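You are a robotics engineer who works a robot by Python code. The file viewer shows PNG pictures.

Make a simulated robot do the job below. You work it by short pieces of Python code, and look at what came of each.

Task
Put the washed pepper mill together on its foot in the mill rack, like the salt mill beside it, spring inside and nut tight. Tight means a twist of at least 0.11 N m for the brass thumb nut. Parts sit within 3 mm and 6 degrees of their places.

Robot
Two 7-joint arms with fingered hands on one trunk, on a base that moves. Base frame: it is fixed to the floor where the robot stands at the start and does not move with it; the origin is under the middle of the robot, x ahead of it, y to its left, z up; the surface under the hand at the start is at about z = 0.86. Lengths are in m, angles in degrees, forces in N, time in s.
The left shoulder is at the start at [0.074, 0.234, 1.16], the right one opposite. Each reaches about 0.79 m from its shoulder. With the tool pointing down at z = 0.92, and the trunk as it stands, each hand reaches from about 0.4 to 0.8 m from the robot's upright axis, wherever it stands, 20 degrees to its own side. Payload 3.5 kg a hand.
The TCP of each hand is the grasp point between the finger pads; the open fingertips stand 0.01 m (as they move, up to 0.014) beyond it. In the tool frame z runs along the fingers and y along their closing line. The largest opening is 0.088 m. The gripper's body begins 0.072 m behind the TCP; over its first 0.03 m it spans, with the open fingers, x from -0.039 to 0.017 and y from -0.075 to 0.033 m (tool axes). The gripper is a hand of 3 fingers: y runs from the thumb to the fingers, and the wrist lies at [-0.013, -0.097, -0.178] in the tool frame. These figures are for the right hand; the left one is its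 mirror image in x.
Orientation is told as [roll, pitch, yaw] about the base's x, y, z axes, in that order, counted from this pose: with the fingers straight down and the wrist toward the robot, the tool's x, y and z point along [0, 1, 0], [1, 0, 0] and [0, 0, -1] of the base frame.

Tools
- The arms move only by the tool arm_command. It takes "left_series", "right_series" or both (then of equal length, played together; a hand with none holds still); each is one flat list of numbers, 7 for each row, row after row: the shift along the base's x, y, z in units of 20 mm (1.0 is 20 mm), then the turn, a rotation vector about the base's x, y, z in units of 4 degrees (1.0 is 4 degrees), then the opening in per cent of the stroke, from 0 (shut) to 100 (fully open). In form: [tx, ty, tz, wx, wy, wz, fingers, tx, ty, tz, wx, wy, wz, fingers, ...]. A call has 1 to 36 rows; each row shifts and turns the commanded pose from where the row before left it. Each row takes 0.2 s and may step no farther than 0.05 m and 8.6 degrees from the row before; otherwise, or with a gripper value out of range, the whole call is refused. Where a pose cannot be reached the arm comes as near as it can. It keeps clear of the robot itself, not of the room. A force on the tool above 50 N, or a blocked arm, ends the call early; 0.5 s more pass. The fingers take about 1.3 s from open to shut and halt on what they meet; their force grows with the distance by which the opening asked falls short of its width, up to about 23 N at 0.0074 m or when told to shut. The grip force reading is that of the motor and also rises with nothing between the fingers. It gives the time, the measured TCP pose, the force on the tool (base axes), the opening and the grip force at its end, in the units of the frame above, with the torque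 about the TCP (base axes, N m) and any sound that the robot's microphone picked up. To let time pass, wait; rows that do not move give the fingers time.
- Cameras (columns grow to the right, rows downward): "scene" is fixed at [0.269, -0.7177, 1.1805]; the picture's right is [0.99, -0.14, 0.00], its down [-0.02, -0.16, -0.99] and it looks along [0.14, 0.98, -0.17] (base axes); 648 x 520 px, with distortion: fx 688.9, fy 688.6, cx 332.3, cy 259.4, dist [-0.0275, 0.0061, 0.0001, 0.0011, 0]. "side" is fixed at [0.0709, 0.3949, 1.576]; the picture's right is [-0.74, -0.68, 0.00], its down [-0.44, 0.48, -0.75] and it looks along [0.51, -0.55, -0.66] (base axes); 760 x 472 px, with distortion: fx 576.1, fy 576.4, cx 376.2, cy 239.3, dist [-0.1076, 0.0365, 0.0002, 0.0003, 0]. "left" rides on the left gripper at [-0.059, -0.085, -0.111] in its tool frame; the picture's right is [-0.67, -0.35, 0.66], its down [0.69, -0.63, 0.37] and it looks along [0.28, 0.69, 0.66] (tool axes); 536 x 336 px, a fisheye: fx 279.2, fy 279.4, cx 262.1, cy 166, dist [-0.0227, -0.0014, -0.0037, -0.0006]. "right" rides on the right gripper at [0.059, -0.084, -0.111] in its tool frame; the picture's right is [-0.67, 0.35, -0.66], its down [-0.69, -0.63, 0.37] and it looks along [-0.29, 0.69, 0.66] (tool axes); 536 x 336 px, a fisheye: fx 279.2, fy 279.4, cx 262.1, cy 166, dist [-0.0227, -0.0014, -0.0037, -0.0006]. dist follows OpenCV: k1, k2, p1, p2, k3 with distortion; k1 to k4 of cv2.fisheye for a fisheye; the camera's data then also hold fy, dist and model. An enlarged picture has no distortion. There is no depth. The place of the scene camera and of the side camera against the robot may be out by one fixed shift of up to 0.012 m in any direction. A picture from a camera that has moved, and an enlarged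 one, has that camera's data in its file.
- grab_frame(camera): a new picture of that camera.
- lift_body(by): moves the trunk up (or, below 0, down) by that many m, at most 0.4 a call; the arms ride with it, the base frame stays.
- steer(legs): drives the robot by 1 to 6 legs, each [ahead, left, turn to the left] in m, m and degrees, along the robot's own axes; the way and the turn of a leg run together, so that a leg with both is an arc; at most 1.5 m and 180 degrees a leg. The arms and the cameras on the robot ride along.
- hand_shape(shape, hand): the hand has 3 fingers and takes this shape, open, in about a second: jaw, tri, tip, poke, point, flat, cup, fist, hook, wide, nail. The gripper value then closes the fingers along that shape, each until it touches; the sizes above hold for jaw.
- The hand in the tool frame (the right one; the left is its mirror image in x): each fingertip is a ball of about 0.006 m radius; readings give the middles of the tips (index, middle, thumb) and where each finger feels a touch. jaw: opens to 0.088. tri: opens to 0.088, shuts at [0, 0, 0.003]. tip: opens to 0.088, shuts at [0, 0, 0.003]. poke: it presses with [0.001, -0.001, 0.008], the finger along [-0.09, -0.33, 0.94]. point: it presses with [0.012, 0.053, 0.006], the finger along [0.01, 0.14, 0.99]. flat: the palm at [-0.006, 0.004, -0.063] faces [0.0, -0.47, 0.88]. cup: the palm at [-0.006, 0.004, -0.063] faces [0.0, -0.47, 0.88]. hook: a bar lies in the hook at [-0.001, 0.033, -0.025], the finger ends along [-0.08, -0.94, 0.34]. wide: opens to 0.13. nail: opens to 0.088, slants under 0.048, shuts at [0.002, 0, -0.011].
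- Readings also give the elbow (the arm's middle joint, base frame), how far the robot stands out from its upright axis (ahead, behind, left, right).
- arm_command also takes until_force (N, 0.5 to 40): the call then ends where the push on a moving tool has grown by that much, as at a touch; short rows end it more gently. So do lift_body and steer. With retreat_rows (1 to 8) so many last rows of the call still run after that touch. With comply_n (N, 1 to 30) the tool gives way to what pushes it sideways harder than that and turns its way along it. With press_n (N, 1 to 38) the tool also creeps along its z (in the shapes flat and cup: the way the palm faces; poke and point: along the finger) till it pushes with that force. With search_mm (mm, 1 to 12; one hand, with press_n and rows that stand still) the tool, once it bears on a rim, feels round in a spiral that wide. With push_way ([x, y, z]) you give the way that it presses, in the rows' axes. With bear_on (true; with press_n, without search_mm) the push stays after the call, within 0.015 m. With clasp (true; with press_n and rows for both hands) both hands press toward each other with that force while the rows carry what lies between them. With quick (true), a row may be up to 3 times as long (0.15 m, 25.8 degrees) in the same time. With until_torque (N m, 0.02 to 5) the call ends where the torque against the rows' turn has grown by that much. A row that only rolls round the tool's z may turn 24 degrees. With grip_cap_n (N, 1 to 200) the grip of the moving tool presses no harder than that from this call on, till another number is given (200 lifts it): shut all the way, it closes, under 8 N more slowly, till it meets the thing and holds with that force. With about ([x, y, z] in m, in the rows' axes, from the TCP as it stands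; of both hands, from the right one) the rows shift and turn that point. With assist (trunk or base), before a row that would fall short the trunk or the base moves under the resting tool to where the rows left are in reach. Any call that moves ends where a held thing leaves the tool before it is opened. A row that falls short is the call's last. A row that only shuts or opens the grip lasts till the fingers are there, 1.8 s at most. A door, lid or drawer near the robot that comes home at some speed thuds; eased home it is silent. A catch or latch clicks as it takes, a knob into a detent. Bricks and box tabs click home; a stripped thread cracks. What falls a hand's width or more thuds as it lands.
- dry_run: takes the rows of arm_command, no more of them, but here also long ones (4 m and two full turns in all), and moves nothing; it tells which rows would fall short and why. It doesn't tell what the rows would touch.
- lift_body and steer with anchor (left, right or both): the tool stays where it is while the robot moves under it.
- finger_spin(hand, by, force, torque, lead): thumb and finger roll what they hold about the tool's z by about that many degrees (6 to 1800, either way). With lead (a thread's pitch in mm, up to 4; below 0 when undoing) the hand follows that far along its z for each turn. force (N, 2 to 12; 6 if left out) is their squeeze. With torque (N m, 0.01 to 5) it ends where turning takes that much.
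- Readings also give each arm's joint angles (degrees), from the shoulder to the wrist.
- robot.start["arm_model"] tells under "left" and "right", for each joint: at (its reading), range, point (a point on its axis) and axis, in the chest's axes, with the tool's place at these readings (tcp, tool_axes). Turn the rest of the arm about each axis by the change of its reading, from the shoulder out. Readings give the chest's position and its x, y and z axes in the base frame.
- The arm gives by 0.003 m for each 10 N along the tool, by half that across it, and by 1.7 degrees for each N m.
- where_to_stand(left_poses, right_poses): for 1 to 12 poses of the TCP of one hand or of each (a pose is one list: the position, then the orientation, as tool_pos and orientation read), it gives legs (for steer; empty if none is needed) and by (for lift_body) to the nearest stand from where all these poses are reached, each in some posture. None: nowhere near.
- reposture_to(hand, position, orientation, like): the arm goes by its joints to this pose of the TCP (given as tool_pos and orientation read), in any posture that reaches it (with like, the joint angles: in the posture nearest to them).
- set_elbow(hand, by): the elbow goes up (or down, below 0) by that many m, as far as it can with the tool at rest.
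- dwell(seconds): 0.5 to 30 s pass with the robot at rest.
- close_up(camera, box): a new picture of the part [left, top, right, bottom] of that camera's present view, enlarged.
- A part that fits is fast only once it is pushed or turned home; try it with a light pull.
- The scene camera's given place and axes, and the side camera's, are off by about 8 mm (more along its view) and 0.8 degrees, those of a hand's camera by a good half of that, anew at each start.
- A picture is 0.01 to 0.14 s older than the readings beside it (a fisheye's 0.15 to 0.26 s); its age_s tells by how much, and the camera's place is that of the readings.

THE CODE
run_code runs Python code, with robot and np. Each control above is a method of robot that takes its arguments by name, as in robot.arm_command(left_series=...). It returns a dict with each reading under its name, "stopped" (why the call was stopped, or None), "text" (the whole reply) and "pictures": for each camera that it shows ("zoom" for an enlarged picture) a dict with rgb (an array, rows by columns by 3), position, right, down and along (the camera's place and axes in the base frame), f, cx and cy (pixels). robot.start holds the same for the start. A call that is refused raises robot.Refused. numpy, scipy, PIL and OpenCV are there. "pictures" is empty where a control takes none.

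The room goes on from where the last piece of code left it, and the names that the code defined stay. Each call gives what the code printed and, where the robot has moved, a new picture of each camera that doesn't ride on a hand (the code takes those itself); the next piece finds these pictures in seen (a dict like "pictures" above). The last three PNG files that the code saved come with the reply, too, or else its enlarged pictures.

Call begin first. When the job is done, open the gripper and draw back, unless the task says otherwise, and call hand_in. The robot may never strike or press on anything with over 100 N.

Request:
begin()

```text
The code runs in /workdir/runs/start0.
time_s: 0.0
left_tool_pos: [0.4997, 0.2556, 1.1807]
left_orientation: [-0.1, 0.1, 0.1]
left_ft_force: [0.3, 0.1, 0.5]
left_wrist_torque: [-0.01, 0.03, -0.01]
left_finger_gap: 0.0878
left_grasp_force: 0.1
left_shape: jaw
left_fingertips: [[-0.0056, 0.049, 0.0018], [0.0087, 0.0502, 0.0031], [0.0003, -0.0496, 0.0008]]
left_joint angles: [90.7, 79.7, -44.3, 110.2, 119.1, -112.5, 88.3]
left_elbow: [0.2417, 0.4761, 1.2356]
right_tool_pos: [0.5332, -0.2176, 1.1913]
right_orientation: [-0.1, 0.1, 0.1]
right_ft_force: [1.0, 0.2, 0.5]
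right_wrist_torque: [-0.01, 0.03, -0.03]
right_finger_gap: 0.0874
right_grasp_force: 0.0
right_shape: jaw
right_fingertips: [[0.0052, 0.0484, 0.0018], [-0.009, 0.0496, 0.0031], [-0.0002, -0.0498, 0.0009]]
right_joint angles: [107.1, 74.4, -64.1, 102.2, -128.4, 103.7, -159.2]
right_elbow: [0.2645, -0.4421, 1.2724]
trunk travel left (down, up): [-0.225, 0.23]
robot x, y, heading: [-0.0018, -0.0021, -0.1]
stands out: [0.597, 0.247, 0.544, 0.506]
chest position: [0.0159, -0.0011, 1.1477]
chest axes: [[0.9897, 0.0, -0.1429], [0.0, 1.0, -0.0002], [0.1429, 0.0002, 0.9897]]
at 0 s; pictures: scene, side
```

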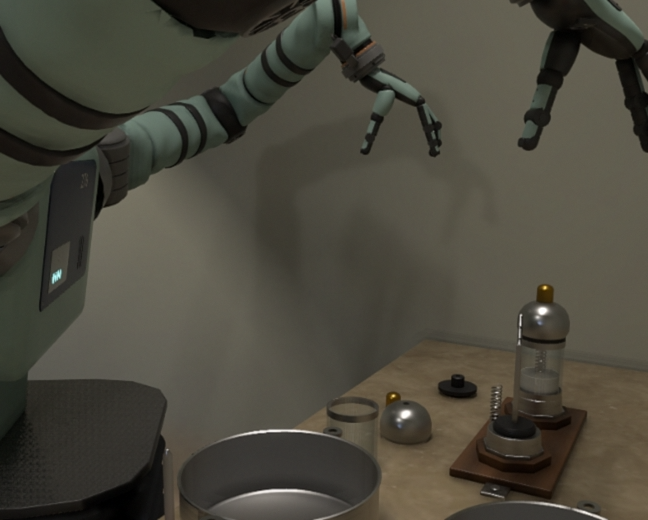

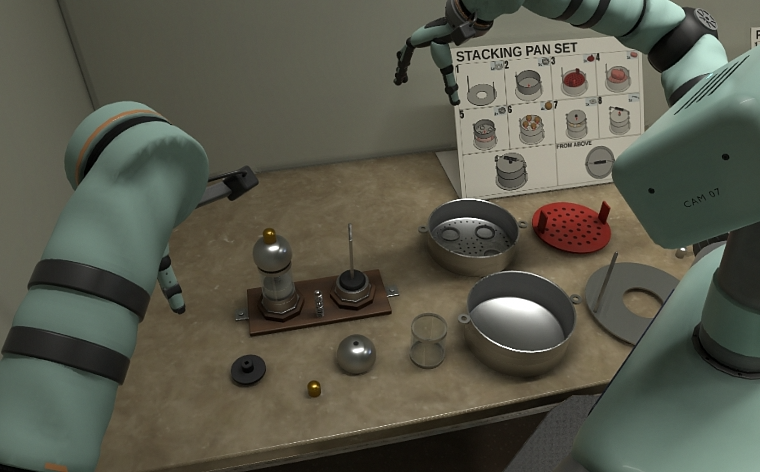

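```python
from PIL import Image
import cv2
def sv(p,name,sc=1):
    im=Image.fromarray(p['rgb'] if isinstance(p,dict) else p)
    if sc!=1: im=im.resize((int(im.width*sc),int(im.height*sc)),Image.LANCZOS)
    im.save(name)
print(robot.start.keys())
print(robot.start['arm_model'])
r=robot.close_up(camera='side',box=[210,205,460,415]); sv(r['pictures']['zoom'],'a.png'); print(r['text']); print({k:v for k,v in r['pictures']['zoom'].items() if k!='rgb'}, r['pictures']['zoom']['rgb'].shape)
r=robot.close_up(camera='scene',box=[310,270,610,510]); sv(r['pictures']['zoom'],'b.png')
l=robot.grab_frame(camera='left')['pictures']['left']; rr=robot.grab_frame(camera='right')['pictures']['right']
sv(np.vstack([l['rgb'],rr['rgb']]),'c.png',1.5)
print({k:v for k,v in l.items() if k!='rgb'})
```

```text
dict_keys(['stopped', 'text', 'time_s', 'left_tool_pos', 'left_orientation', 'left_ft_force', 'left_wrist_torque', 'left_finger_gap', 'left_grasp_force', 'left_shape', 'left_fingertips', 'left_joint angles', 'left_elbow', 'right_tool_pos', 'right_orientation', 'right_ft_force', 'right_wrist_torque', 'right_finger_gap', 'right_grasp_force', 'right_shape', 'right_fingertips', 'right_joint angles', 'right_elbow', 'trunk travel left (down, up)', 'robot x, y, heading', 'stands out', 'chest position', 'chest axes', 'pictures', 'arm_model'])
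{'left': {'at': [90.73, 79.74, -44.26, 110.16, 119.14, -112.49, 88.26], 'range': [[-66.0, 170.0], [-23.0, 147.0], [-147.0, 147.0], [2.0, 144.0], [-164.0, 164.0], [-164.0, 164.0], [-172.0, 172.0]], 'point': [[0.0362, 0.1728, 0.0008], [0.056, 0.2343, 0.0202], [0.0976, 0.3107, 0.0445], [0.2121, 0.474, 0.1186], [0.2684, 0.4203, 0.1748], [0.3486, 0.2685, 0.266], [0.3877, 0.2685, 0.2273]], 'axis': [[0.001, -0.9553, -0.2957], [-0.0158, -0.2957, 0.9552], [-0.46, -0.846, -0.2695], [0.6469, -0.1114, -0.7544], [-0.4125, 0.781, -0.469], [-0.9642, -0.0273, -0.2639], [-0.7111, -0.0004, 0.7031]], 'slides': [False, False, False, False, False, False, False], 'tcp': [0.4702, 0.2558, 0.104], 'tool_axes': [[-0.001, 1.0, -0.0004], [0.9895, 0.001, 0.1448], [0.1448, -0.0003, -0.9895]]}, 'right': {'at': [107.06, 74.44, -64.09, 102.25, -128.39, 103.74, -159.23], 'range': [[-66.0, 170.0], [-23.0, 147.0], [-147.0, 147.0], [2.0, 144.0], [-164.0, 164.0], [-164.0, 164.0], [-172.0, 172.0]], 'point': [[0.0362, -0.1732, 0.0008], [0.0551, -0.233, 0.0254], [0.1018, -0.3013, 0.0617], [0.2276, -0.4419, 0.16], [0.2889, -0.3861, 0.2083], [0.3803, -0.2307, 0.2809], [0.4194, -0.2307, 0.2423]], 'axis': [[-0.0009, -0.9554, 0.2954], [0.2963, -0.2824, -0.9124], [0.5159, -0.7566, 0.4017], [-0.6178, -0.0038, 0.7863], [0.4704, 0.7995, 0.3735], [0.1398, 0.8096, -0.5701], [0.7112, 0.0, -0.703]], 'slides': [False, False, False, False, False, False, False], 'tcp': [0.502, -0.218, 0.119], 'tool_axes': [[-0.0001, 1.0, -0.0001], [0.9894, 0.0001, 0.145], [0.145, -0.0001, -0.9894]]}}
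2.21 times; it has an f, cx and cy of its own
{'position': array([0.0709, 0.3949, 1.576 ]), 'right': array([-0.7367, -0.6762,  0.    ]), 'down': array([-0.4448,  0.4846, -0.7532]), 'along': array([ 0.5093, -0.5549, -0.6578]), 'f': 1275.2, 'cx': 473.5, 'cy': 76.5, 'age_s': 0.136} (473, 760, 3)
{'position': array([0.4143, 0.198 , 1.2913]), 'right': array([-0.3468, -0.6714, -0.6549]), 'down': array([-0.6305,  0.6838, -0.3672]), 'along': array([ 0.6944,  0.2856, -0.6605]), 'f': 279.2, 'cx': 262.1, 'cy': 166.0, 'fy': 279.4, 'dist': array([-0.0227, -0.0014, -0.0037, -0.0006]), 'model': 'fisheye', 'age_s': 0.18}
at 0 s; pictures: a.png, b.png, c.png
```

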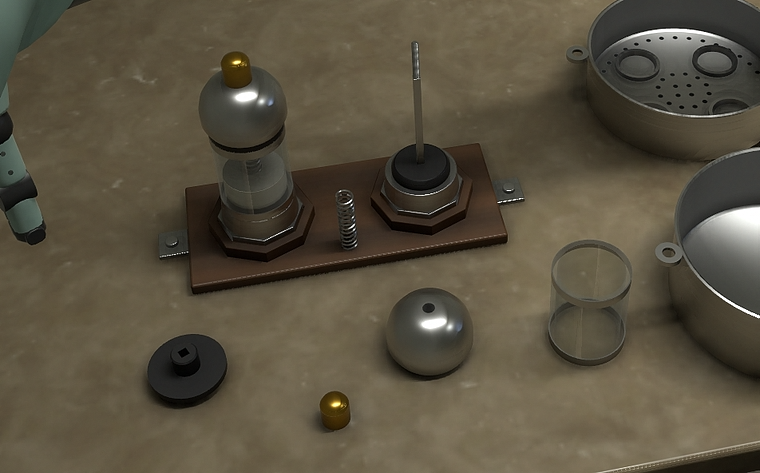

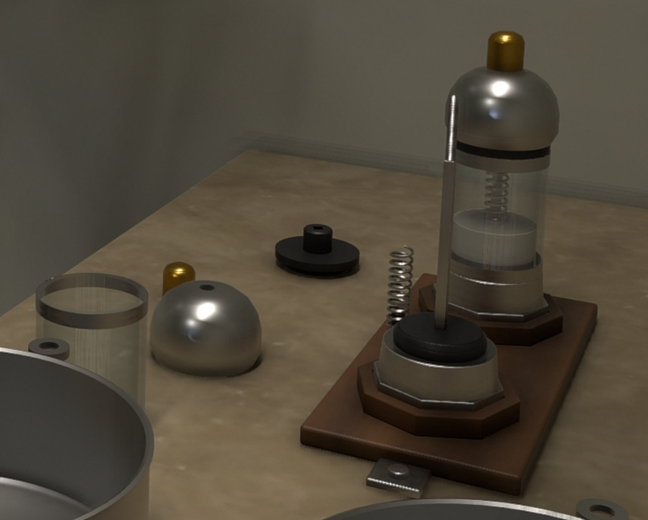

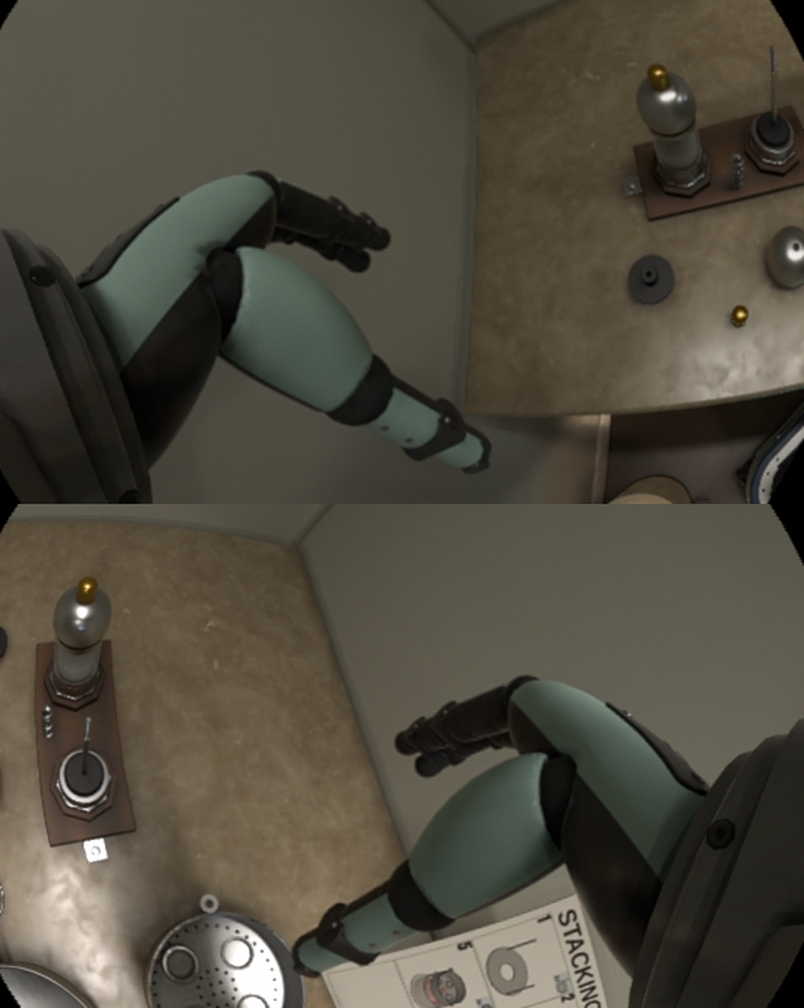

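```python
def zoom(cam,box,name=None):
    p=robot.close_up(camera=cam,box=box)['pictures']['zoom']
    if name: sv(p,name)
    return p
z1=zoom('scene',[480,275,600,395],'a.png')
z2=zoom('scene',[460,370,580,490],'b.png')
z3=zoom('scene',[315,365,485,470],'c.png')
```

```text
at 0 s; pictures: a.png, b.png, c.png
```

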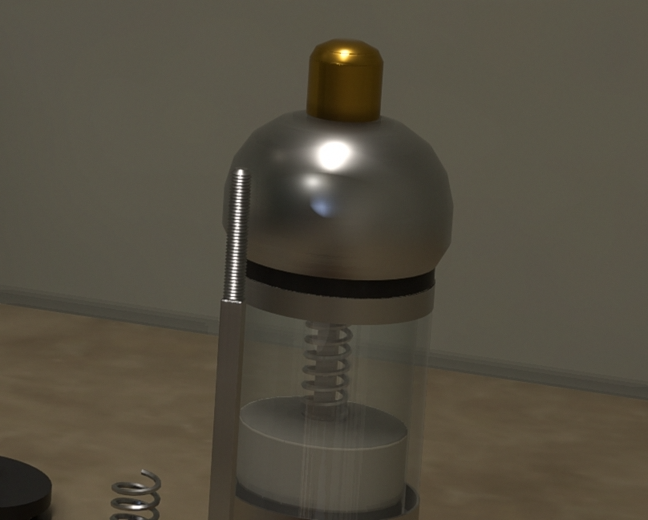

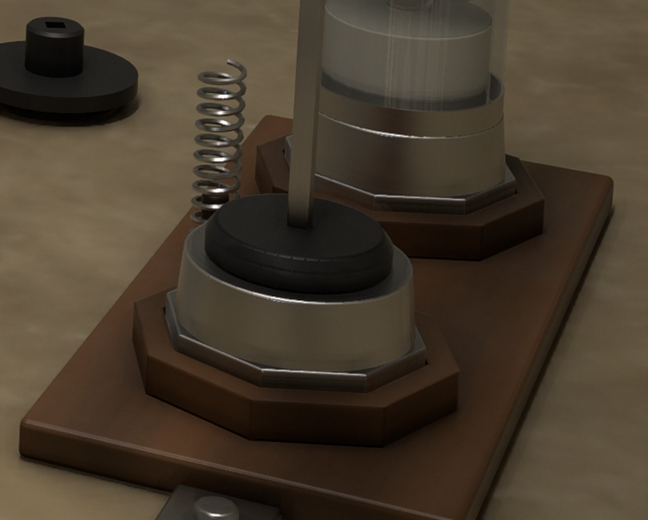

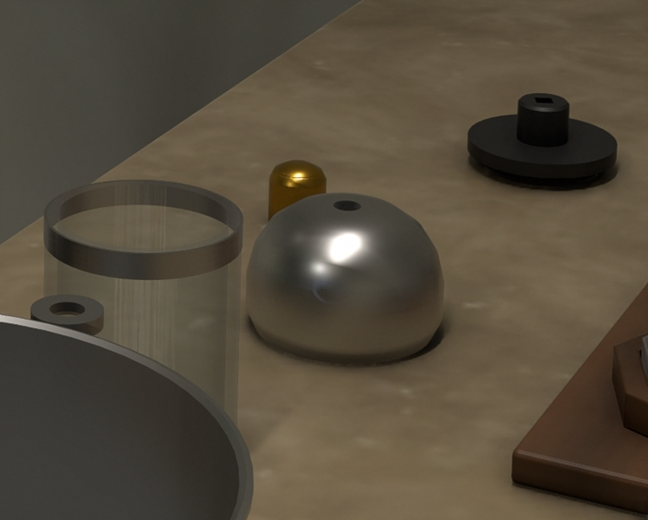

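```python
z4=zoom('side',[235,220,335,330],'a.png')
z5=zoom('side',[300,215,400,325],'b.png')
z6=zoom('side',[220,305,455,405],'c.png')
```

```text
at 0 s; pictures: a.png, b.png, c.png
```

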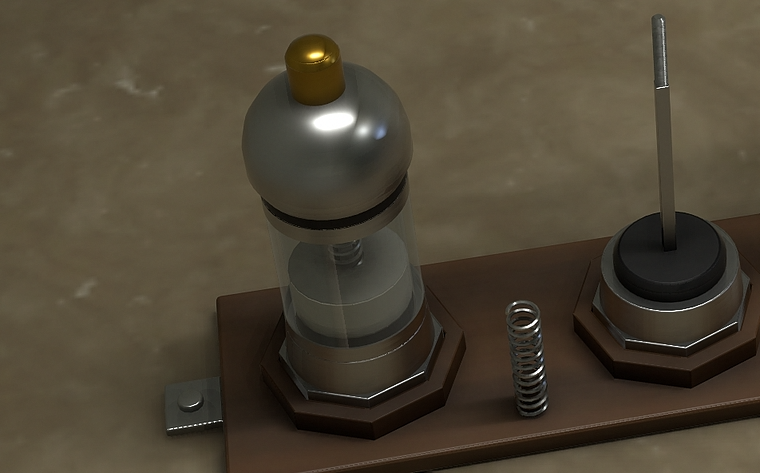

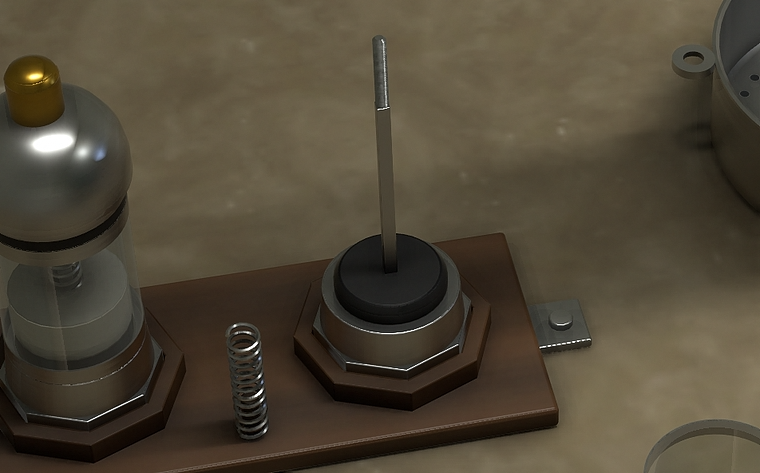

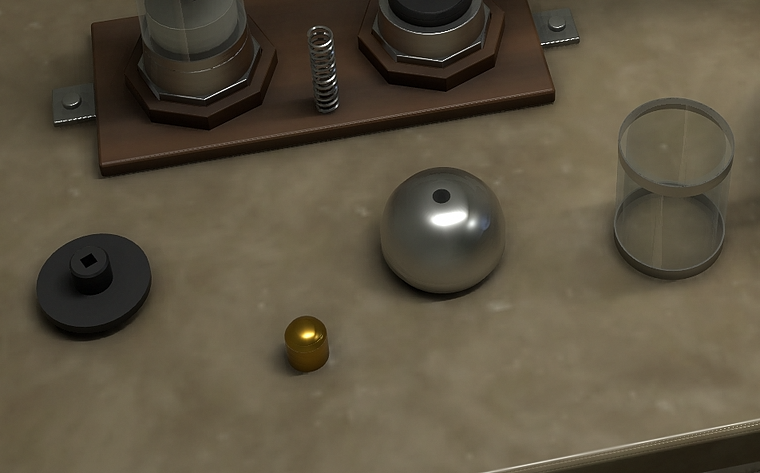

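```python
def ray(p,u,v):
    f=p['f']; fy=p.get('fy',f)
    K=np.array([[f,0,p['cx']],[0,fy,p['cy']],[0,0,1.]])
    pt=np.array([[[u,v]]],float)
    if p.get('model')=='fisheye':
        x,y=cv2.fisheye.undistortPoints(pt,K,np.array(p['dist'],float))[0,0]
    elif 'dist' in p:
        x,y=cv2.undistortPoints(pt,K,np.array(p['dist'],float))[0,0]
    else: x,y=(u-p['cx'])/f,(v-p['cy'])/fy
    d=x*np.array(p['right'])+y*np.array(p['down'])+np.array(p['along'])
    return np.array(p['position'],float),d/np.linalg.norm(d)
def proj(p,X):
    X=np.atleast_2d(np.array(X,float))-p['position']
    c=np.stack([X@p['right'],X@p['down'],X@p['along']],1)
    f=p['f']; fy=p.get('fy',f)
    K=np.array([[f,0,p['cx']],[0,fy,p['cy']],[0,0,1.]])
    if p.get('model')=='fisheye':
        o=cv2.fisheye.projectPoints(c[None],np.zeros(3),np.zeros(3),K,np.array(p['dist'],float))[0][0]
    elif 'dist' in p:
        o=cv2.projectPoints(c,np.zeros(3),np.zeros(3),K,np.array(p['dist'],float))[0][:,0]
    else: o=np.stack([c[:,0]/c[:,2]*f+p['cx'],c[:,1]/c[:,2]*fy+p['cy']],1)
    return o if len(o)>1 else o[0]
def tri(*obs):
    A=np.zeros((3,3));b=np.zeros(3);R=[]
    for p,u,v in obs:
        o,d=ray(p,u,v);M=np.eye(3)-np.outer(d,d);A+=M;b+=M@o;R.append((o,M))
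    X=np.linalg.solve(A,b)
    return X.round(4),[round(float(np.linalg.norm(M@(X-o))),4) for o,M in R]
def onz(p,u,v,z):
    o,d=ray(p,u,v); return (o+d*(z-o[2])/d[2]).round(4)
np.set_printoptions(suppress=True,precision=4,linewidth=150)
print('shaft top',tri((z1,241,170),(z5,379,37)))
print('shaft shoulder',tri((z1,232,301),(z5,383,108)))
print('shaft base',tri((z2,299,224),(z5,390,268)))
print('salt nut top',tri((z1,346,42),(z4,313,42)))
print('spring top',tri((z2,221,72),(z5,243,336)))
print('dome hole',tri((z3,347,205),(z6,441,196)))
print('disc hole',tri((z3,543,100),(z6,89,260)))
print('nut top',tri((z3,297,163),(z6,306,325)))
print('glass top',tri((z3,143,216),(z6,676,141)))
```

```text
shaft top (array([ 0.5564, -0.0764,  1.0134]), [0.0037, 0.0037])
shaft shoulder (array([ 0.5555, -0.0761,  0.9812]), [0.0032, 0.0032])
shaft base (array([ 0.555 , -0.0766,  0.8985]), [0.0036, 0.0036])
salt nut top (array([0.6279, 0.0221, 1.0218]), [0.0035, 0.0035])
spring top (array([ 0.562 , -0.0062,  0.9108]), [0.0031, 0.0031])
dome hole (array([0.4616, 0.0123, 0.8888]), [0.0024, 0.0024])
disc hole (array([0.5659, 0.1413, 0.8724]), [0.0022, 0.0022])
nut top (array([0.466 , 0.0963, 0.8707]), [0.0022, 0.0022])
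glass top (array([ 0.3856, -0.0666,  0.9204]), [0.0025, 0.0025])
at 0 s; pictures: none, as the robot has not moved
```

```python
from scipy.spatial.transform import Rotation as Rot
R0=np.array([[0,1,0],[1,0,0],[0,0,-1.]])
def RO(o): return Rot.from_euler('xyz',o,degrees=True).as_matrix()@R0
def OR(R): return Rot.from_matrix(R@R0.T).as_euler('xyz',degrees=True)
S=dict(robot.start)
G={'left':100,'right':100}
def upd(r):
    for k,v in r.items():
        if k not in('pictures',): S[k]=v
    return r
def pose(h): return np.array(S[h+'_tool_pos'],float),RO(S[h+'_orientation'])
def show(h,r=None):
    print(h,'t',S['time_s'],'p',np.array(S[h+'_tool_pos']),'o',S[h+'_orientation'],'F',S[h+'_ft_force'],'T',S[h+'_wrist_torque'],'gap',S[h+'_finger_gap'],'gf',S[h+'_grasp_force'],'stop',S.get('stopped'))
def rows_to(h,p=None,o=None,g=None,step=0.03,ang=6,start=None,n=None):
    p0,Ra=pose(h) if start is None else start
    p=p0 if p is None else np.array(p,float)
    Rb=Ra if o is None else (RO(o) if np.ndim(o)==1 else o)
    w=Rot.from_matrix(Rb@Ra.T).as_rotvec(degrees=True)
    if n is None: n=int(max(1,np.ceil(np.linalg.norm(p-p0)/step),np.ceil(np.linalg.norm(w)/ang)))
    g=G[h] if g is None else g
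    return [list((p-p0)/n/0.02)+list(w/n/4)+[g]]*n
def cmd(h,rows,quiet=False,**k):
    r=None
    for i in range(0,len(rows),36):
        r=upd(robot.arm_command(**{h+'_series':[float(x) for row in rows[i:i+36] for x in row]},**k))
        G[h]=rows[min(i+36,len(rows))-1][6]
        if r['stopped']: break
    if not quiet: show(h)
    return r
def go(h,p=None,o=None,g=None,step=0.03,ang=6,quiet=False,n=None,**k):
    return cmd(h,rows_to(h,p,o,g,step,ang,n=n),quiet=quiet,**k)
def dry(h,wps):
    rows=[];st=pose(h)
    for p,o in wps:
        rows+=rows_to(h,p,o,start=st,n=1); st=(np.array(p,float),RO(o))
    r=robot.dry_run(**{h+'_series':[float(x) for row in rows for x in row]}); print(r['text']); return r
dry('right',[([0.555,-0.076,1.12],[0,0,0]),([0.555,-0.076,0.95],[0,0,0])])
dry('right',[([0.555,-0.076,1.12],[40,0,0]),([0.555,-0.076,0.94],[40,0,0])])
dry('right',[([0.386,-0.067,1.12],[40,0,0]),([0.386,-0.067,0.90],[40,0,0])])
dry('right',[([0.566,0.141,1.12],[0,0,30]),([0.566,0.141,0.865],[0,0,30])])
dry('left',[([0.566,0.141,1.12],[0,0,-37]),([0.566,0.141,0.865],[0,0,-37]),([0.555,-0.076,1.12],[0,0,-37]),([0.555,-0.076,0.95],[0,0,-37])])
```

```text
every row is in reach
right fingertips at the last pose, as now bent (base frame): [[0.603, -0.071, 0.949], [0.604, -0.085, 0.948], [0.504, -0.076, 0.95]]
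every row is in reach
right fingertips at the last pose, as now bent (base frame): [[0.603, -0.071, 0.943], [0.604, -0.081, 0.933], [0.504, -0.075, 0.941]]
right hand would fall short: row 2 (row 2: joint 4, 5 at its end (1 is at the shoulder); short by 0.198 m and 0.0 degrees; another posture of the arm reaches the last pose; with assist the robot looks for a place from which the rows are in reach)
right fingertips at the last pose, as now bent (base frame): [[0.434, -0.062, 0.903], [0.435, -0.072, 0.893], [0.335, -0.066, 0.901]]
every row is in reach
right fingertips at the last pose, as now bent (base frame): [[0.605, 0.17, 0.864], [0.613, 0.158, 0.863], [0.522, 0.116, 0.865]]
every row is in reach
left fingertips at the last pose, as now bent (base frame): [[0.59, -0.109, 0.95], [0.599, -0.099, 0.949], [0.514, -0.045, 0.951]]
at 0 s; pictures: scene, side
```

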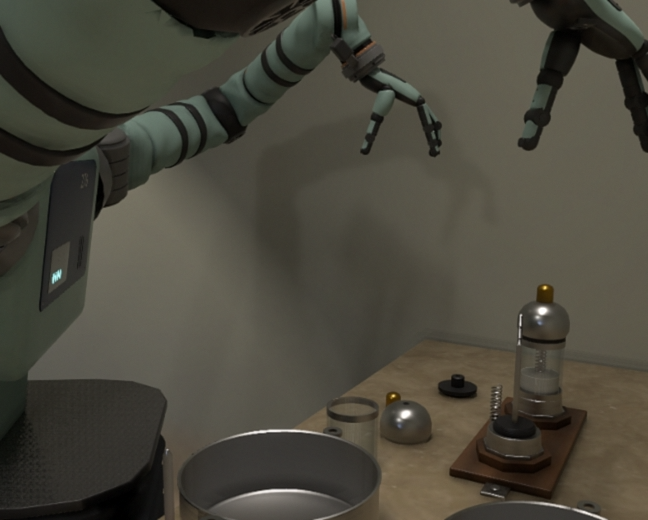

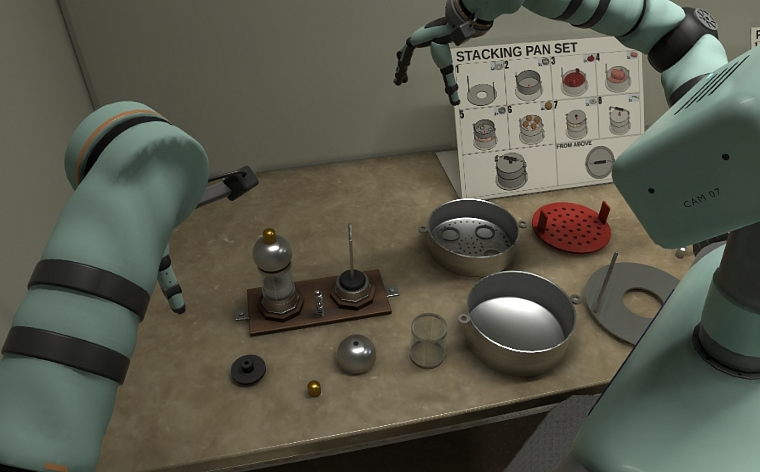

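```python
DIM={'scene':(648,520),'side':(760,472),'left':(536,336),'right':(536,336)}
def grab(c): 
    return robot.grab_frame(camera=c)['pictures'][c]
def zat(cam,X,half=50,name=None,base=None):
    b=base or grab(cam)
    u,v=proj(b,X); W,H=DIM[cam]; hw=half*W/H
    box=[int(round(max(0,u-hw))),int(round(max(0,v-half))),int(round(min(W,u+hw))),int(round(min(H,v+half)))]
    return zoom(cam,box,name)
def tips(h):
    p,R=pose(h); return p+np.array(S[h+'_fingertips'])@R.T
def mark(p,pts,col=(255,0,0),r=4,img=None):
    im=p['rgb'].copy() if img is None else img
    for uv in np.atleast_2d(proj(p,pts)):
        if np.all(np.abs(uv)<5000): cv2.drawMarker(im,(int(round(uv[0])),int(round(uv[1]))),col,cv2.MARKER_CROSS,2*r+1,1)
    return im
go('right',[0.52,-0.14,1.09],[0,0,0])
print(S['robot x, y, heading'],S['chest position'])
h=grab('right'); sv(mark(h,tips('right')),'a.png',2)
a=zat('scene',pose('right')[0],80); sv(mark(a,tips('right')),'b.png')
b=zat('side',pose('right')[0],60); sv(mark(b,tips('right')),'c.png')
```

```text
right t 2.1 p [ 0.5192 -0.1395  1.0911] o [-0.1, 0.1, 0.1] F [-0.9, 0.1, 0.6] T [0.0, -0.02, -0.02] gap 0.0875 gf 0.0 stop None
[-0.0018, -0.0021, -0.1] [0.0161, -0.0008, 1.1477]
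at 2 s; pictures: scene, side, a.png, b.png, c.png
```

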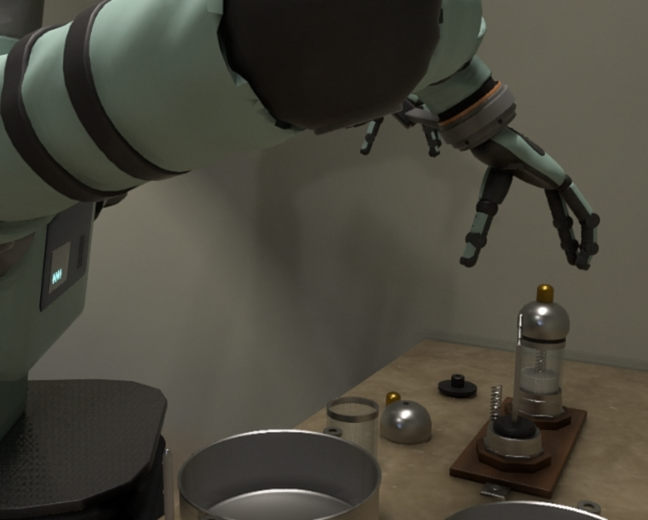

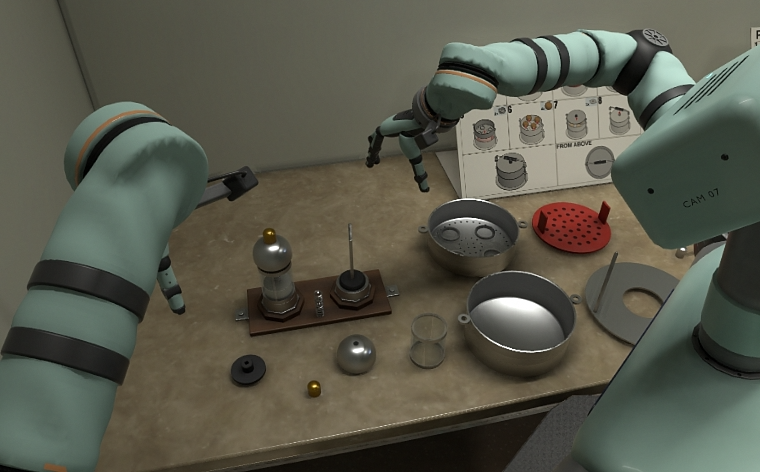

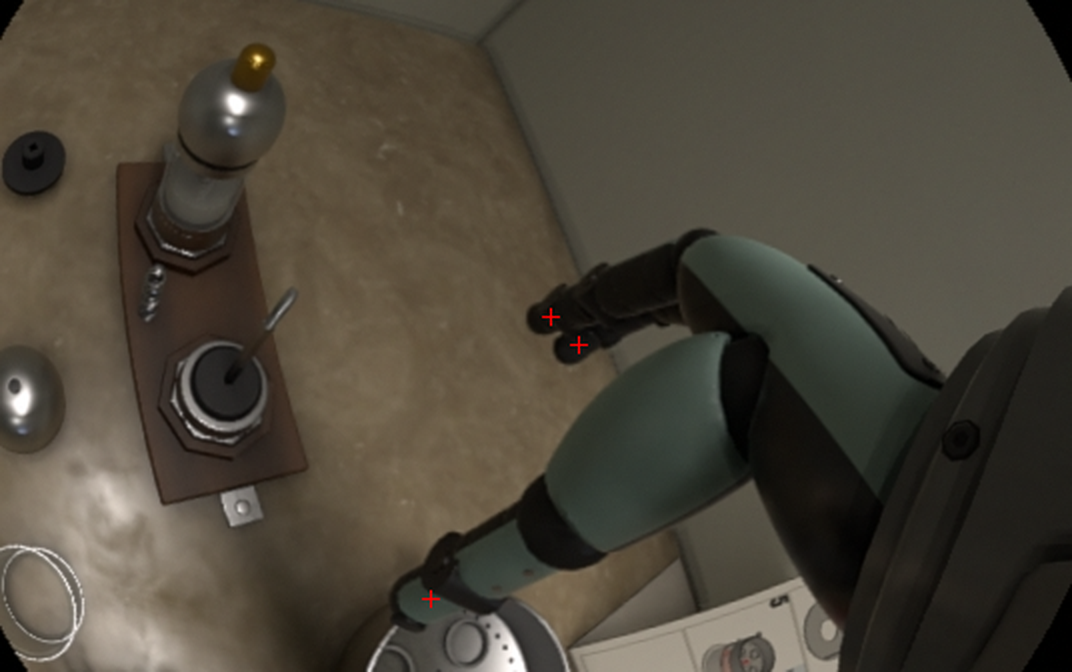

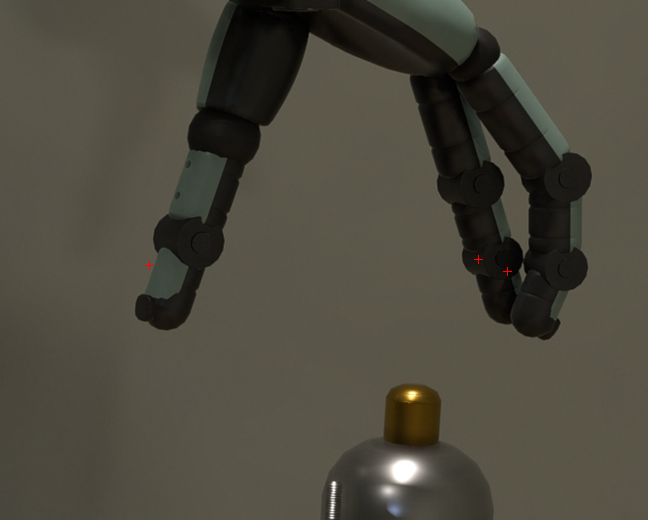

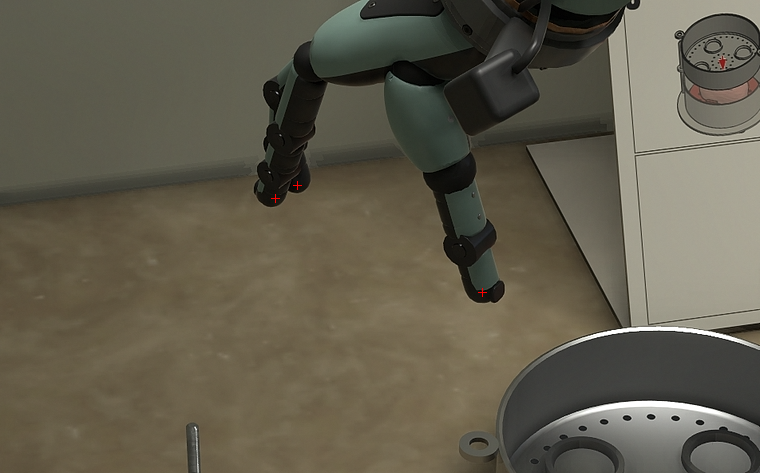

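```python
from PIL import ImageDraw
LM={'shaft':[0.5564,-0.0764,1.0134],'shbase':[0.555,-0.0766,0.8985],'dome':[0.4616,0.0123,0.8888],'disc':[0.5659,0.1413,0.8724]}
sd=grab('side'); sc=grab('scene')
LM['scrR']=list(onz(z5,560,317,0.855)); LM['scrL']=list(onz(z4,190,397,0.855))
LM['cFR']=list(onz(z5,558,410,0.861)); LM['cBR']=list(onz(z5,507,234,0.861)); LM['cFL']=list(onz(z6,100,163,0.861))
print(LM)
def crop(p,X,size=240):
    # crop of picture p about the projection of X, as a picture of its own
    u,v=proj(p,X); u0=int(round(u-size/2)); v0=int(round(v-size/2))
    M=np.array([[1,0,-u0],[0,1,-v0]],float)
    q=dict(p); q['rgb']=cv2.warpAffine(p['rgb'],M,(size,size)); q['cx']=p['cx']-u0; q['cy']=p['cy']-v0
    return q
def inview(b,cam,X,m=12):
    c=np.array(X)-b['position']
    if c@b['along']<0.02: return False
    u,v=proj(b,X); W,H=DIM[cam]; return m<u<W-m and m<v<H-m
def sheet(cs,name,cols=4,gain=1.5):
    s=cs[0][1]['rgb'].shape[0]; rows=int(np.ceil(len(cs)/cols))
    im=Image.new('RGB',(cols*s,rows*s)); d=ImageDraw.Draw(im)
    for i,(lab,q) in enumerate(cs):
        a=(255*np.clip((q['rgb']/255.)**(1/gain),0,1)).astype(np.uint8)
        im.paste(Image.fromarray(a),((i%cols)*s,(i//cols)*s)); d.text(((i%cols)*s+3,(i//cols)*s+3),f'{i} {lab}',fill=(255,255,0))
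        d.rectangle([(i%cols)*s,(i//cols)*s,(i%cols+1)*s,(i//cols+1)*s],outline=(0,0,0))
    im.save(name)
CAL=[]
def collect(h='right'):
    e={'pose':pose(h),'tips':tips(h),'hand':[],'fix':[],'h':h}
    b=grab(h); e['full']=b
    for k,X in LM.items():
        if inview(b,h,X,20): e['hand'].append((k,crop(zat(h,X,30,base=b),X)))
    T=tips(h)
    for cam,bb in(('scene',sc),('side',sd)):
        for j,nm in((0,'idx'),(2,'thumb')):
            X=T[j]+(np.array([0.006,0,-0.012]) if cam=='scene' else 0)
            if inview(bb,cam,X,20): e['fix'].append((f'{cam} {nm}',crop(zat(cam,X,42,base=bb),X)))
    CAL.append(e); return e
e=collect(); sheet(e['hand']+e['fix'],'a.png')
```

```text
{'shaft': [0.5564, -0.0764, 1.0134], 'shbase': [0.555, -0.0766, 0.8985], 'dome': [0.4616, 0.0123, 0.8888], 'disc': [0.5659, 0.1413, 0.8724], 'scrR': [np.float64(0.5206), np.float64(-0.1353), np.float64(0.855)], 'scrL': [np.float64(0.6702), np.float64(0.0768), np.float64(0.855)], 'cFR': [np.float64(0.4846), np.float64(-0.0931), np.float64(0.861)], 'cBR': [np.float64(0.5646), np.float64(-0.1518), np.float64(0.861)], 'cFL': [np.float64(0.6199), np.float64(0.0962), np.float64(0.861)]}
at 2 s; pictures: a.png
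```

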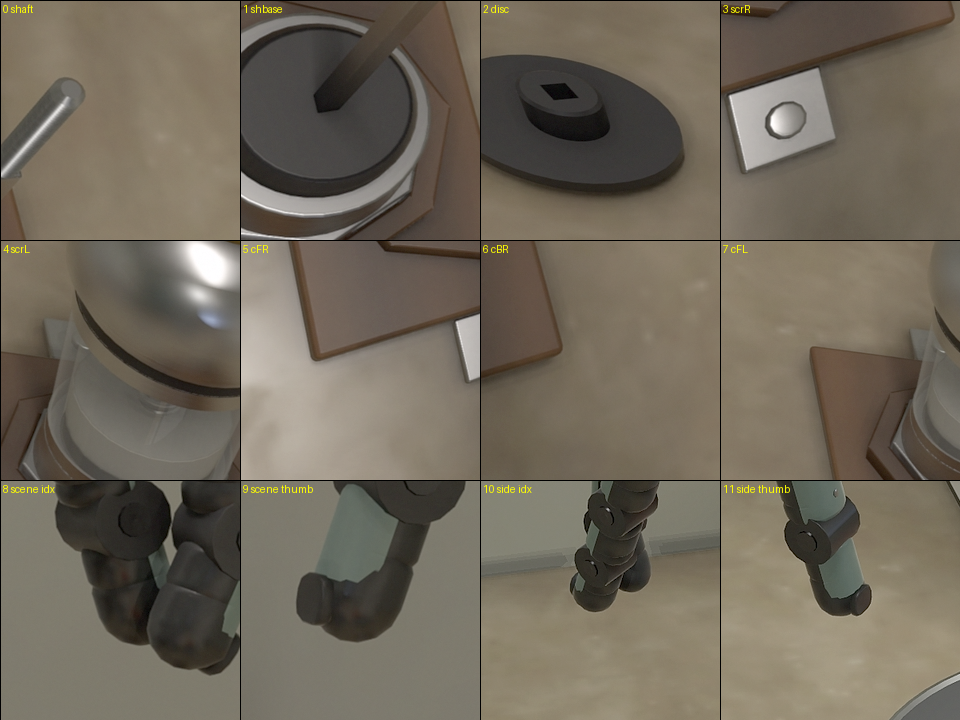

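```python
OBS=[]  # (kind, picture, u, v, name or point, pose)
def click(e,d,s=240,cols=4):
    cs=e['hand']+e['fix']
    for i,(x,y) in d.items():
        nm=None
        if isinstance(i,tuple): i,nm=i
        lab,q=cs[i]; u=x-(i%cols)*s; v=y-(i//cols)*s
        if i<len(e['hand']): OBS.append((e['h'],q,u,v,lab,e['pose']))
        else:
            cam,n0=lab.split(); j={'idx':0,'mid':1,'thumb':2}[nm or n0]
            OBS.append((cam,q,u,v,e['tips'][j],None))
click(CAL[0],{0:(69,94),1:(327,102),2:(559,91),3:(786,119),5:(316,356),6:(560,350),7:(813,350),8:(136,609),(8,'mid'):(186,633),9:(359,604),10:(593,592),(10,'mid'):(633,574),11:(838,596)})
go('right',[0.50,-0.04,1.08],[0,0,50]); e=collect(); sheet(e['hand']+e['fix'],'a.png')
go('right',[0.45,-0.06,1.03],[20,0,-10]); e=collect(); sheet(e['hand']+e['fix'],'b.png')
go('right',[0.45,0.03,1.03],[0,15,25]); go('right',[0.46,0.05,0.96],[0,15,25]); e=collect(); sheet(e['hand']+e['fix'],'c.png')
print(S['robot x, y, heading'],S['chest position'],S['right_joint angles'])
```

```text
right t 5.2 p [ 0.5006 -0.0385  1.0813] o [0.2, -0.3, 49.5] F [0.4, -0.5, 1.3] T [-0.01, 0.0, -0.02] gap 0.0877 gf 0.1 stop None
right t 8.6 p [ 0.45   -0.062   1.0276] o [19.8, 0.1, -9.8] F [0.2, 0.3, 0.8] T [0.01, 0.01, -0.01] gap 0.0877 gf 0.0 stop None
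right t 10.8 p [0.4482 0.0302 1.032 ] o [0.1, 14.8, 25.2] F [0.6, 0.7, 0.9] T [-0.01, 0.03, 0.0] gap 0.0877 gf 0.0 stop None
right t 11.9 p [0.4616 0.0492 0.9578] o [-0.1, 15.0, 25.0] F [0.1, 0.8, -0.3] T [0.0, 0.02, 0.0] gap 0.0877 gf 0.2 stop None
[-0.0018, -0.0021, -0.1] [0.0152, 0.0008, 1.1518] [105.2, 32.8, -87.5, 98.6, -123.9, 78.7, -134.9]
at 12 s; pictures: scene, side, a.png, b.png, c.png
```

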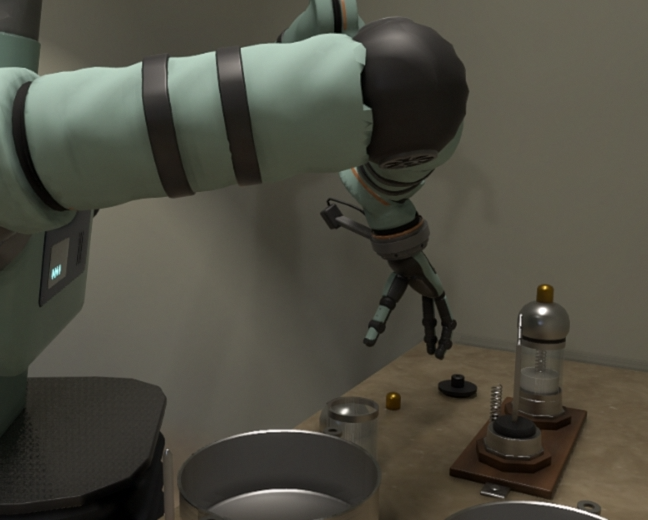

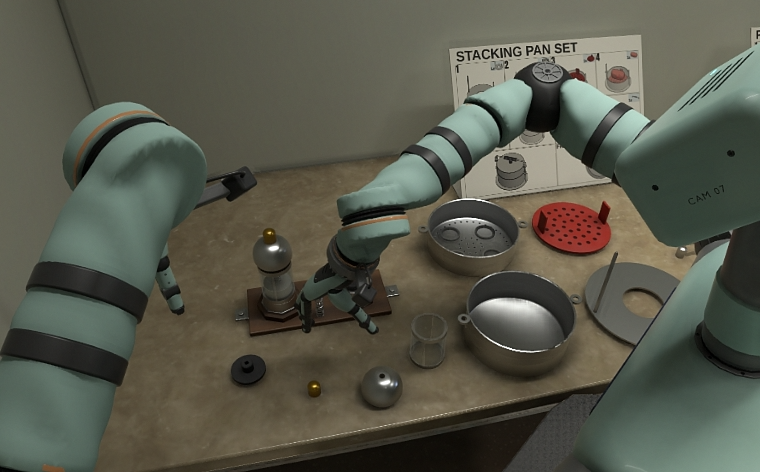

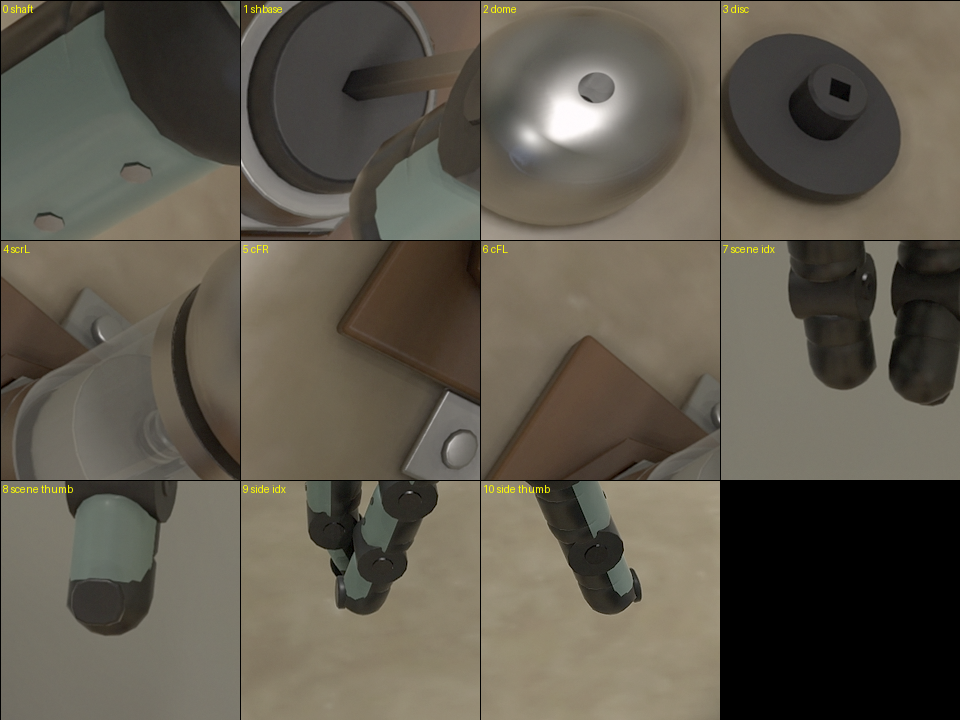

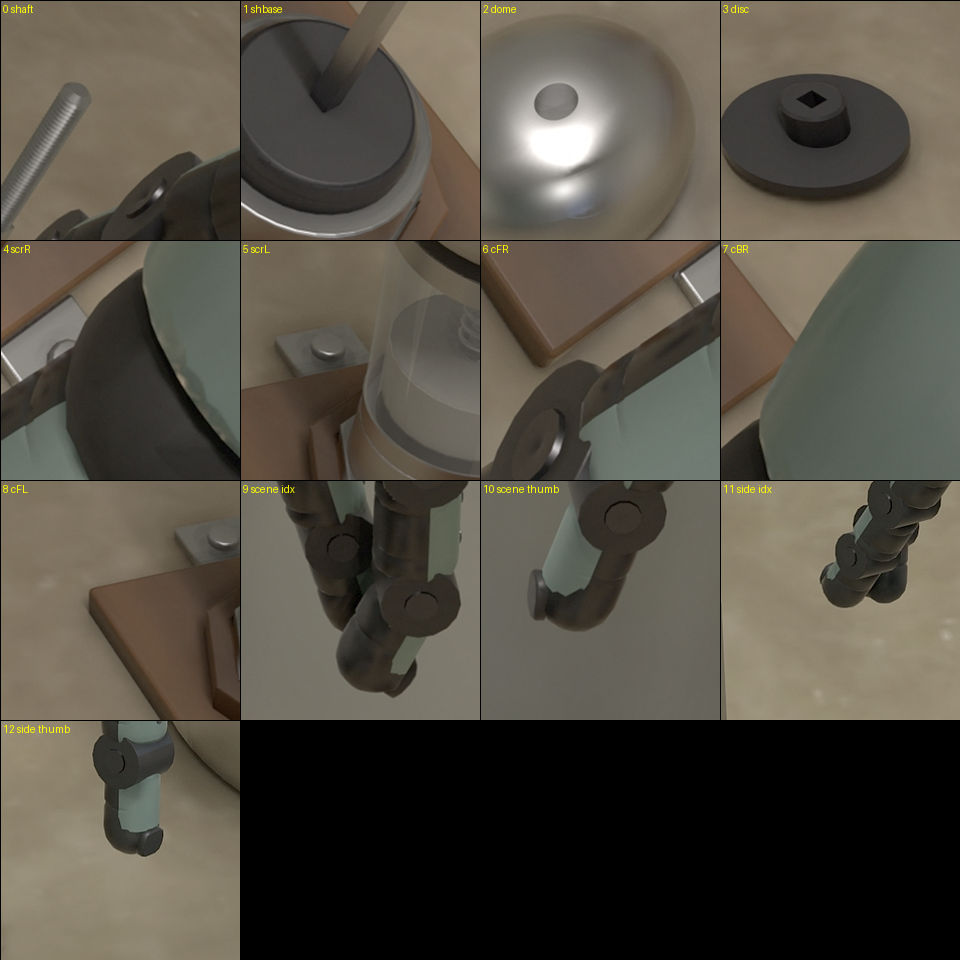

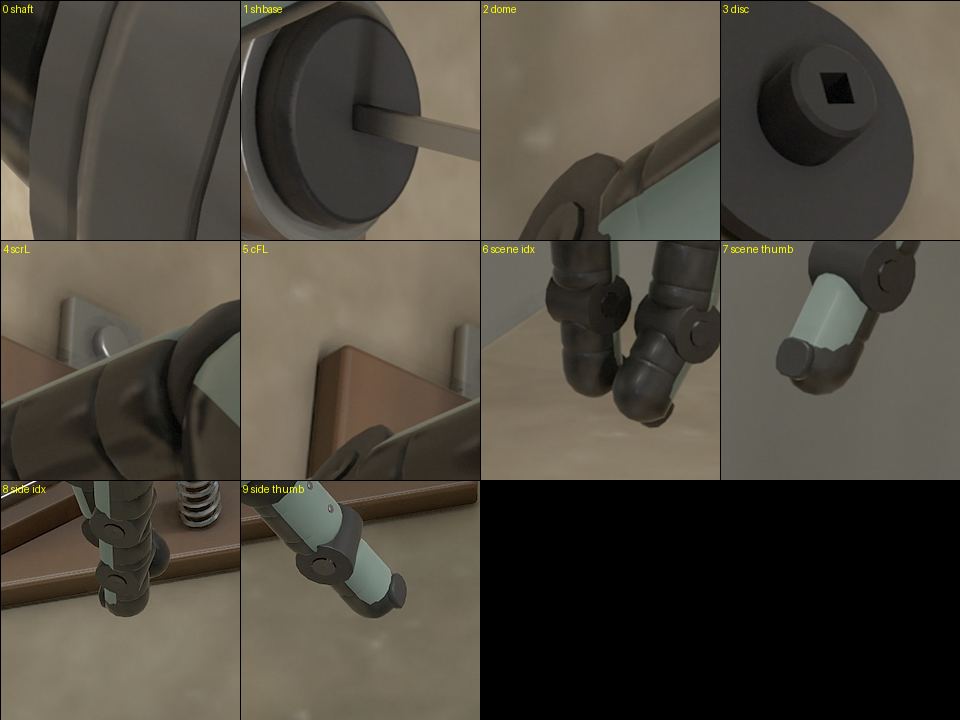

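```python
print(S['text'])
a=zoom('side',[290,300,470,420],'a.png')
upd(robot.dwell(seconds=1.5))
b=zoom('side',[290,300,470,420],'b.png')
print(np.abs(a['rgb'].astype(int)-b['rgb']).max(), tips('right'))
click(CAL[1],{1:(356,85),2:(596,87),3:(840,90),5:(342,327),6:(587,340),7:(842,356),(7,'mid'):(921,371),8:(111,596),9:(364,591),10:(608,589)})
click(CAL[2],{0:(77,94),1:(326,98),2:(556,101),3:(811,99),5:(328,346),6:(541,347),8:(92,591),(9,'mid'):(372,657),10:(579,594),11:(845,585),(11,'mid'):(885,581),12:(130,829)})
click(CAL[3],{1:(361,118),3:(837,88),5:(345,348),6:(591,369),(6,'mid'):(643,392),7:(821,363),8:(126,593),9:(373,592)})
from scipy.optimize import least_squares
# fixed camera sightings of the landmarks
for q,u,v,k in [(z1,241,171,'shaft'),(z2,299,223,'shbase'),(z3,347,205,'dome'),(z3,543,100,'disc'),(z2,216,506,'scrR'),(z2,22,424,'cFR'),(z2,268,116,'cFL')]: OBS.append(('scene',q,u,v,k,None))
for q,u,v,k in [(z5,379,39,'shaft'),(z5,390,267,'shbase'),(z6,441,196,'dome'),(z6,89,260,'disc'),(z5,560,317,'scrR'),(z4,190,397,'scrL'),(z5,558,410,'cFR'),(z5,507,234,'cBR'),(z6,100,163,'cFL')]: OBS.append(('side',q,u,v,k,None))
COR={c:np.zeros(6) for c in DIM}
def fix(q,cam,c=None):
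    c=COR[cam] if c is None else c
    A=np.stack([q['right'],q['down'],q['along']],1); U,_,Vt=np.linalg.svd(A); A=U@Vt
    B=A@Rot.from_rotvec(c[3:]).as_matrix()
    r=dict(q); r['position']=q['position']+A@c[:3]; r['right'],r['down'],r['along']=B.T; return r
names=list(LM); cams=['scene','side','right']
def res(x):
    out=[]
    for cam,q,u,v,k,_ in OBS:
        X=x[18+3*names.index(k):][:3] if isinstance(k,str) else k
        o,d=ray(fix(q,cam,x[6*cams.index(cam):][:6]),u,v)
        out+=list(np.cross(d,X-o)/0.0005)
    for i,cam in enumerate(cams):
        s=1 if cam!='right' else .6
        out+=list(x[6*i:6*i+3]/(0.008*s))+list(x[6*i+3:6*i+6]/(0.014*s))
    return np.array(out)
x0=np.r_[np.zeros(18),np.concatenate([LM[k] for k in names])]
so=least_squares(res,x0,loss='soft_l1',x_scale=0.001)
for i,c in enumerate(cams): COR[c]=so.x[6*i:6*i+6]; print(c,COR[c][:3],np.degrees(COR[c][3:]))
for i,k in enumerate(names): print(k,so.x[18+3*i:21+3*i])
rr=np.linalg.norm(res(so.x)[:3*len(OBS)].reshape(-1,3),axis=1)*.5
print([(o[0],o[4] if isinstance(o[4],str) else 'tip',round(float(r),2)) for o,r in zip(OBS,rr)])
```

```text
time_s: 11.9
left_tool_pos: [0.5001, 0.2563, 1.1818]
left_orientation: [-0.2, 0.1, 0.1]
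left_ft_force: [0.1, 0.6, -0.5]
left_wrist_torque: [-0.01, 0.01, 0.04]
left_finger_gap: 0.0878
left_grasp_force: 0.0
left_shape: jaw
left_fingertips: [[-0.0056, 0.049, 0.0018], [0.0087, 0.0502, 0.0031], [0.0003, -0.0496, 0.0008]]
left_joint angles: [88.6, 78.8, -42.1, 110.3, 118.7, -113.7, 88.9]
left_elbow: [0.2452, 0.4747, 1.232]
right_tool_pos: [0.4616, 0.0492, 0.9578]
right_orientation: [-0.1, 15.0, 25.0]
right_ft_force: [0.1, 0.8, -0.3]
right_wrist_torque: [0.0, 0.02, 0.0]
right_finger_gap: 0.0877
right_grasp_force: 0.2
right_shape: jaw
right_fingertips: [[0.0052, 0.0484, 0.0018], [-0.009, 0.0496, 0.0031], [-0.0002, -0.0498, 0.0009]]
right_joint angles: [105.2, 32.8, -87.5, 98.6, -123.9, 78.7, -134.9]
right_elbow: [0.3688, -0.2586, 1.2177]
right joints allow a turn about the tool's z of: [90.0, -30.0]
trunk travel left (down, up): [-0.225, 0.23]
robot x, y, heading: [-0.0018, -0.0021, -0.1]
stands out: [0.564, 0.247, 0.545, 0.319]
chest position: [0.0152, 0.0008, 1.1518]
chest axes: [[0.9903, -0.0002, -0.1391], [0.0, 1.0, -0.0011], [0.1391, 0.0011, 0.9903]]
107 [[0.5014 0.0735 0.9437]
 [0.5082 0.0609 0.9422]
 [0.418  0.0286 0.97  ]]
scene [-0.001  -0.011   0.0132] [-0.1201 -0.1173 -0.8084]
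side [-0.0055  0.0053  0.003 ] [0.2021 0.2788 0.4974]
right [ 0.0015 -0.0029 -0.0022] [-0.1855  0.2182 -0.2335]
shaft [ 0.5511 -0.0681  1.0223]
shbase [ 0.5511 -0.0688  0.9099]
dome [0.4597 0.0198 0.8985]
disc [0.5624 0.1458 0.8842]
scrR [ 0.5117 -0.1228  0.868 ]
scrL [0.6619 0.082  0.8661]
cFR [ 0.4796 -0.0832  0.8696]
cBR [ 0.5575 -0.1413  0.8713]
cFL [0.6141 0.1002 0.8692]
[('right', 'shaft', 0.25), ('right', 'shbase', 0.14), ('right', 'disc', 0.84), ('right', 'scrR', 0.21), ('right', 'cFR', 0.23), ('right', 'cBR', 1.01), ('right', 'cFL', 1.0), ('scene', 'tip', 0.42), ('scene', 'tip', 0.46), ('scene', 'tip', 0.85), ('side', 'tip', 2.12), ('side', 'tip', 0.89), ('side', 'tip', 2.64), ('right', 'shbase', 0.34), ('right', 'dome', 0.16), ('right', 'disc', 0.73), ('right', 'cFR', 0.21), ('right', 'cFL', 0.68), ('scene', 'tip', 0.39), ('scene', 'tip', 0.31), ('scene', 'tip', 0.46), ('side', 'tip', 0.17), ('side', 'tip', 0.59), ('right', 'shaft', 0.1), ('right', 'shbase', 0.32), ('right', 'dome', 0.5), ('right', 'disc', 0.64), ('right', 'scrL', 0.18), ('right', 'cFR', 2.65), ('right', 'cFL', 0.27), ('scene', 'tip', 0.93), ('scene', 'tip', 0.51), ('side', 'tip', 1.51), ('side', 'tip', 1.56), ('side', 'tip', 0.23), ('right', 'shbase', 0.76), ('right', 'disc', 0.17), ('right', 'cFL', 0.35), ('scene', 'tip', 0.76), ('scene', 'tip', 0.7), ('scene', 'tip', 0.38), ('side', 'tip', 1.0), ('side', 'tip', 0.57), ('scene', 'shaft', 0.1), ('scene', 'shbase', 0.36), ('scene', 'dome', 0.27), ('scene', 'disc', 0.47), ('scene', 'scrR', 0.04), ('scene', 'cFR', 0.27), ('scene', 'cFL', 0.26), ('side', 'shaft', 0.12), ('side', 'shbase', 0.24), ('side', 'dome', 0.29), ('side', 'disc', 0.3), ('side', 'scrR', 0.21), ('side', 'scrL', 0.18), ('side', 'cFR', 0.79), ('side', 'cBR', 0.76), ('side', 'cFL',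 0.78)]
at 14 s; pictures: scene, side, a.png, b.png
```

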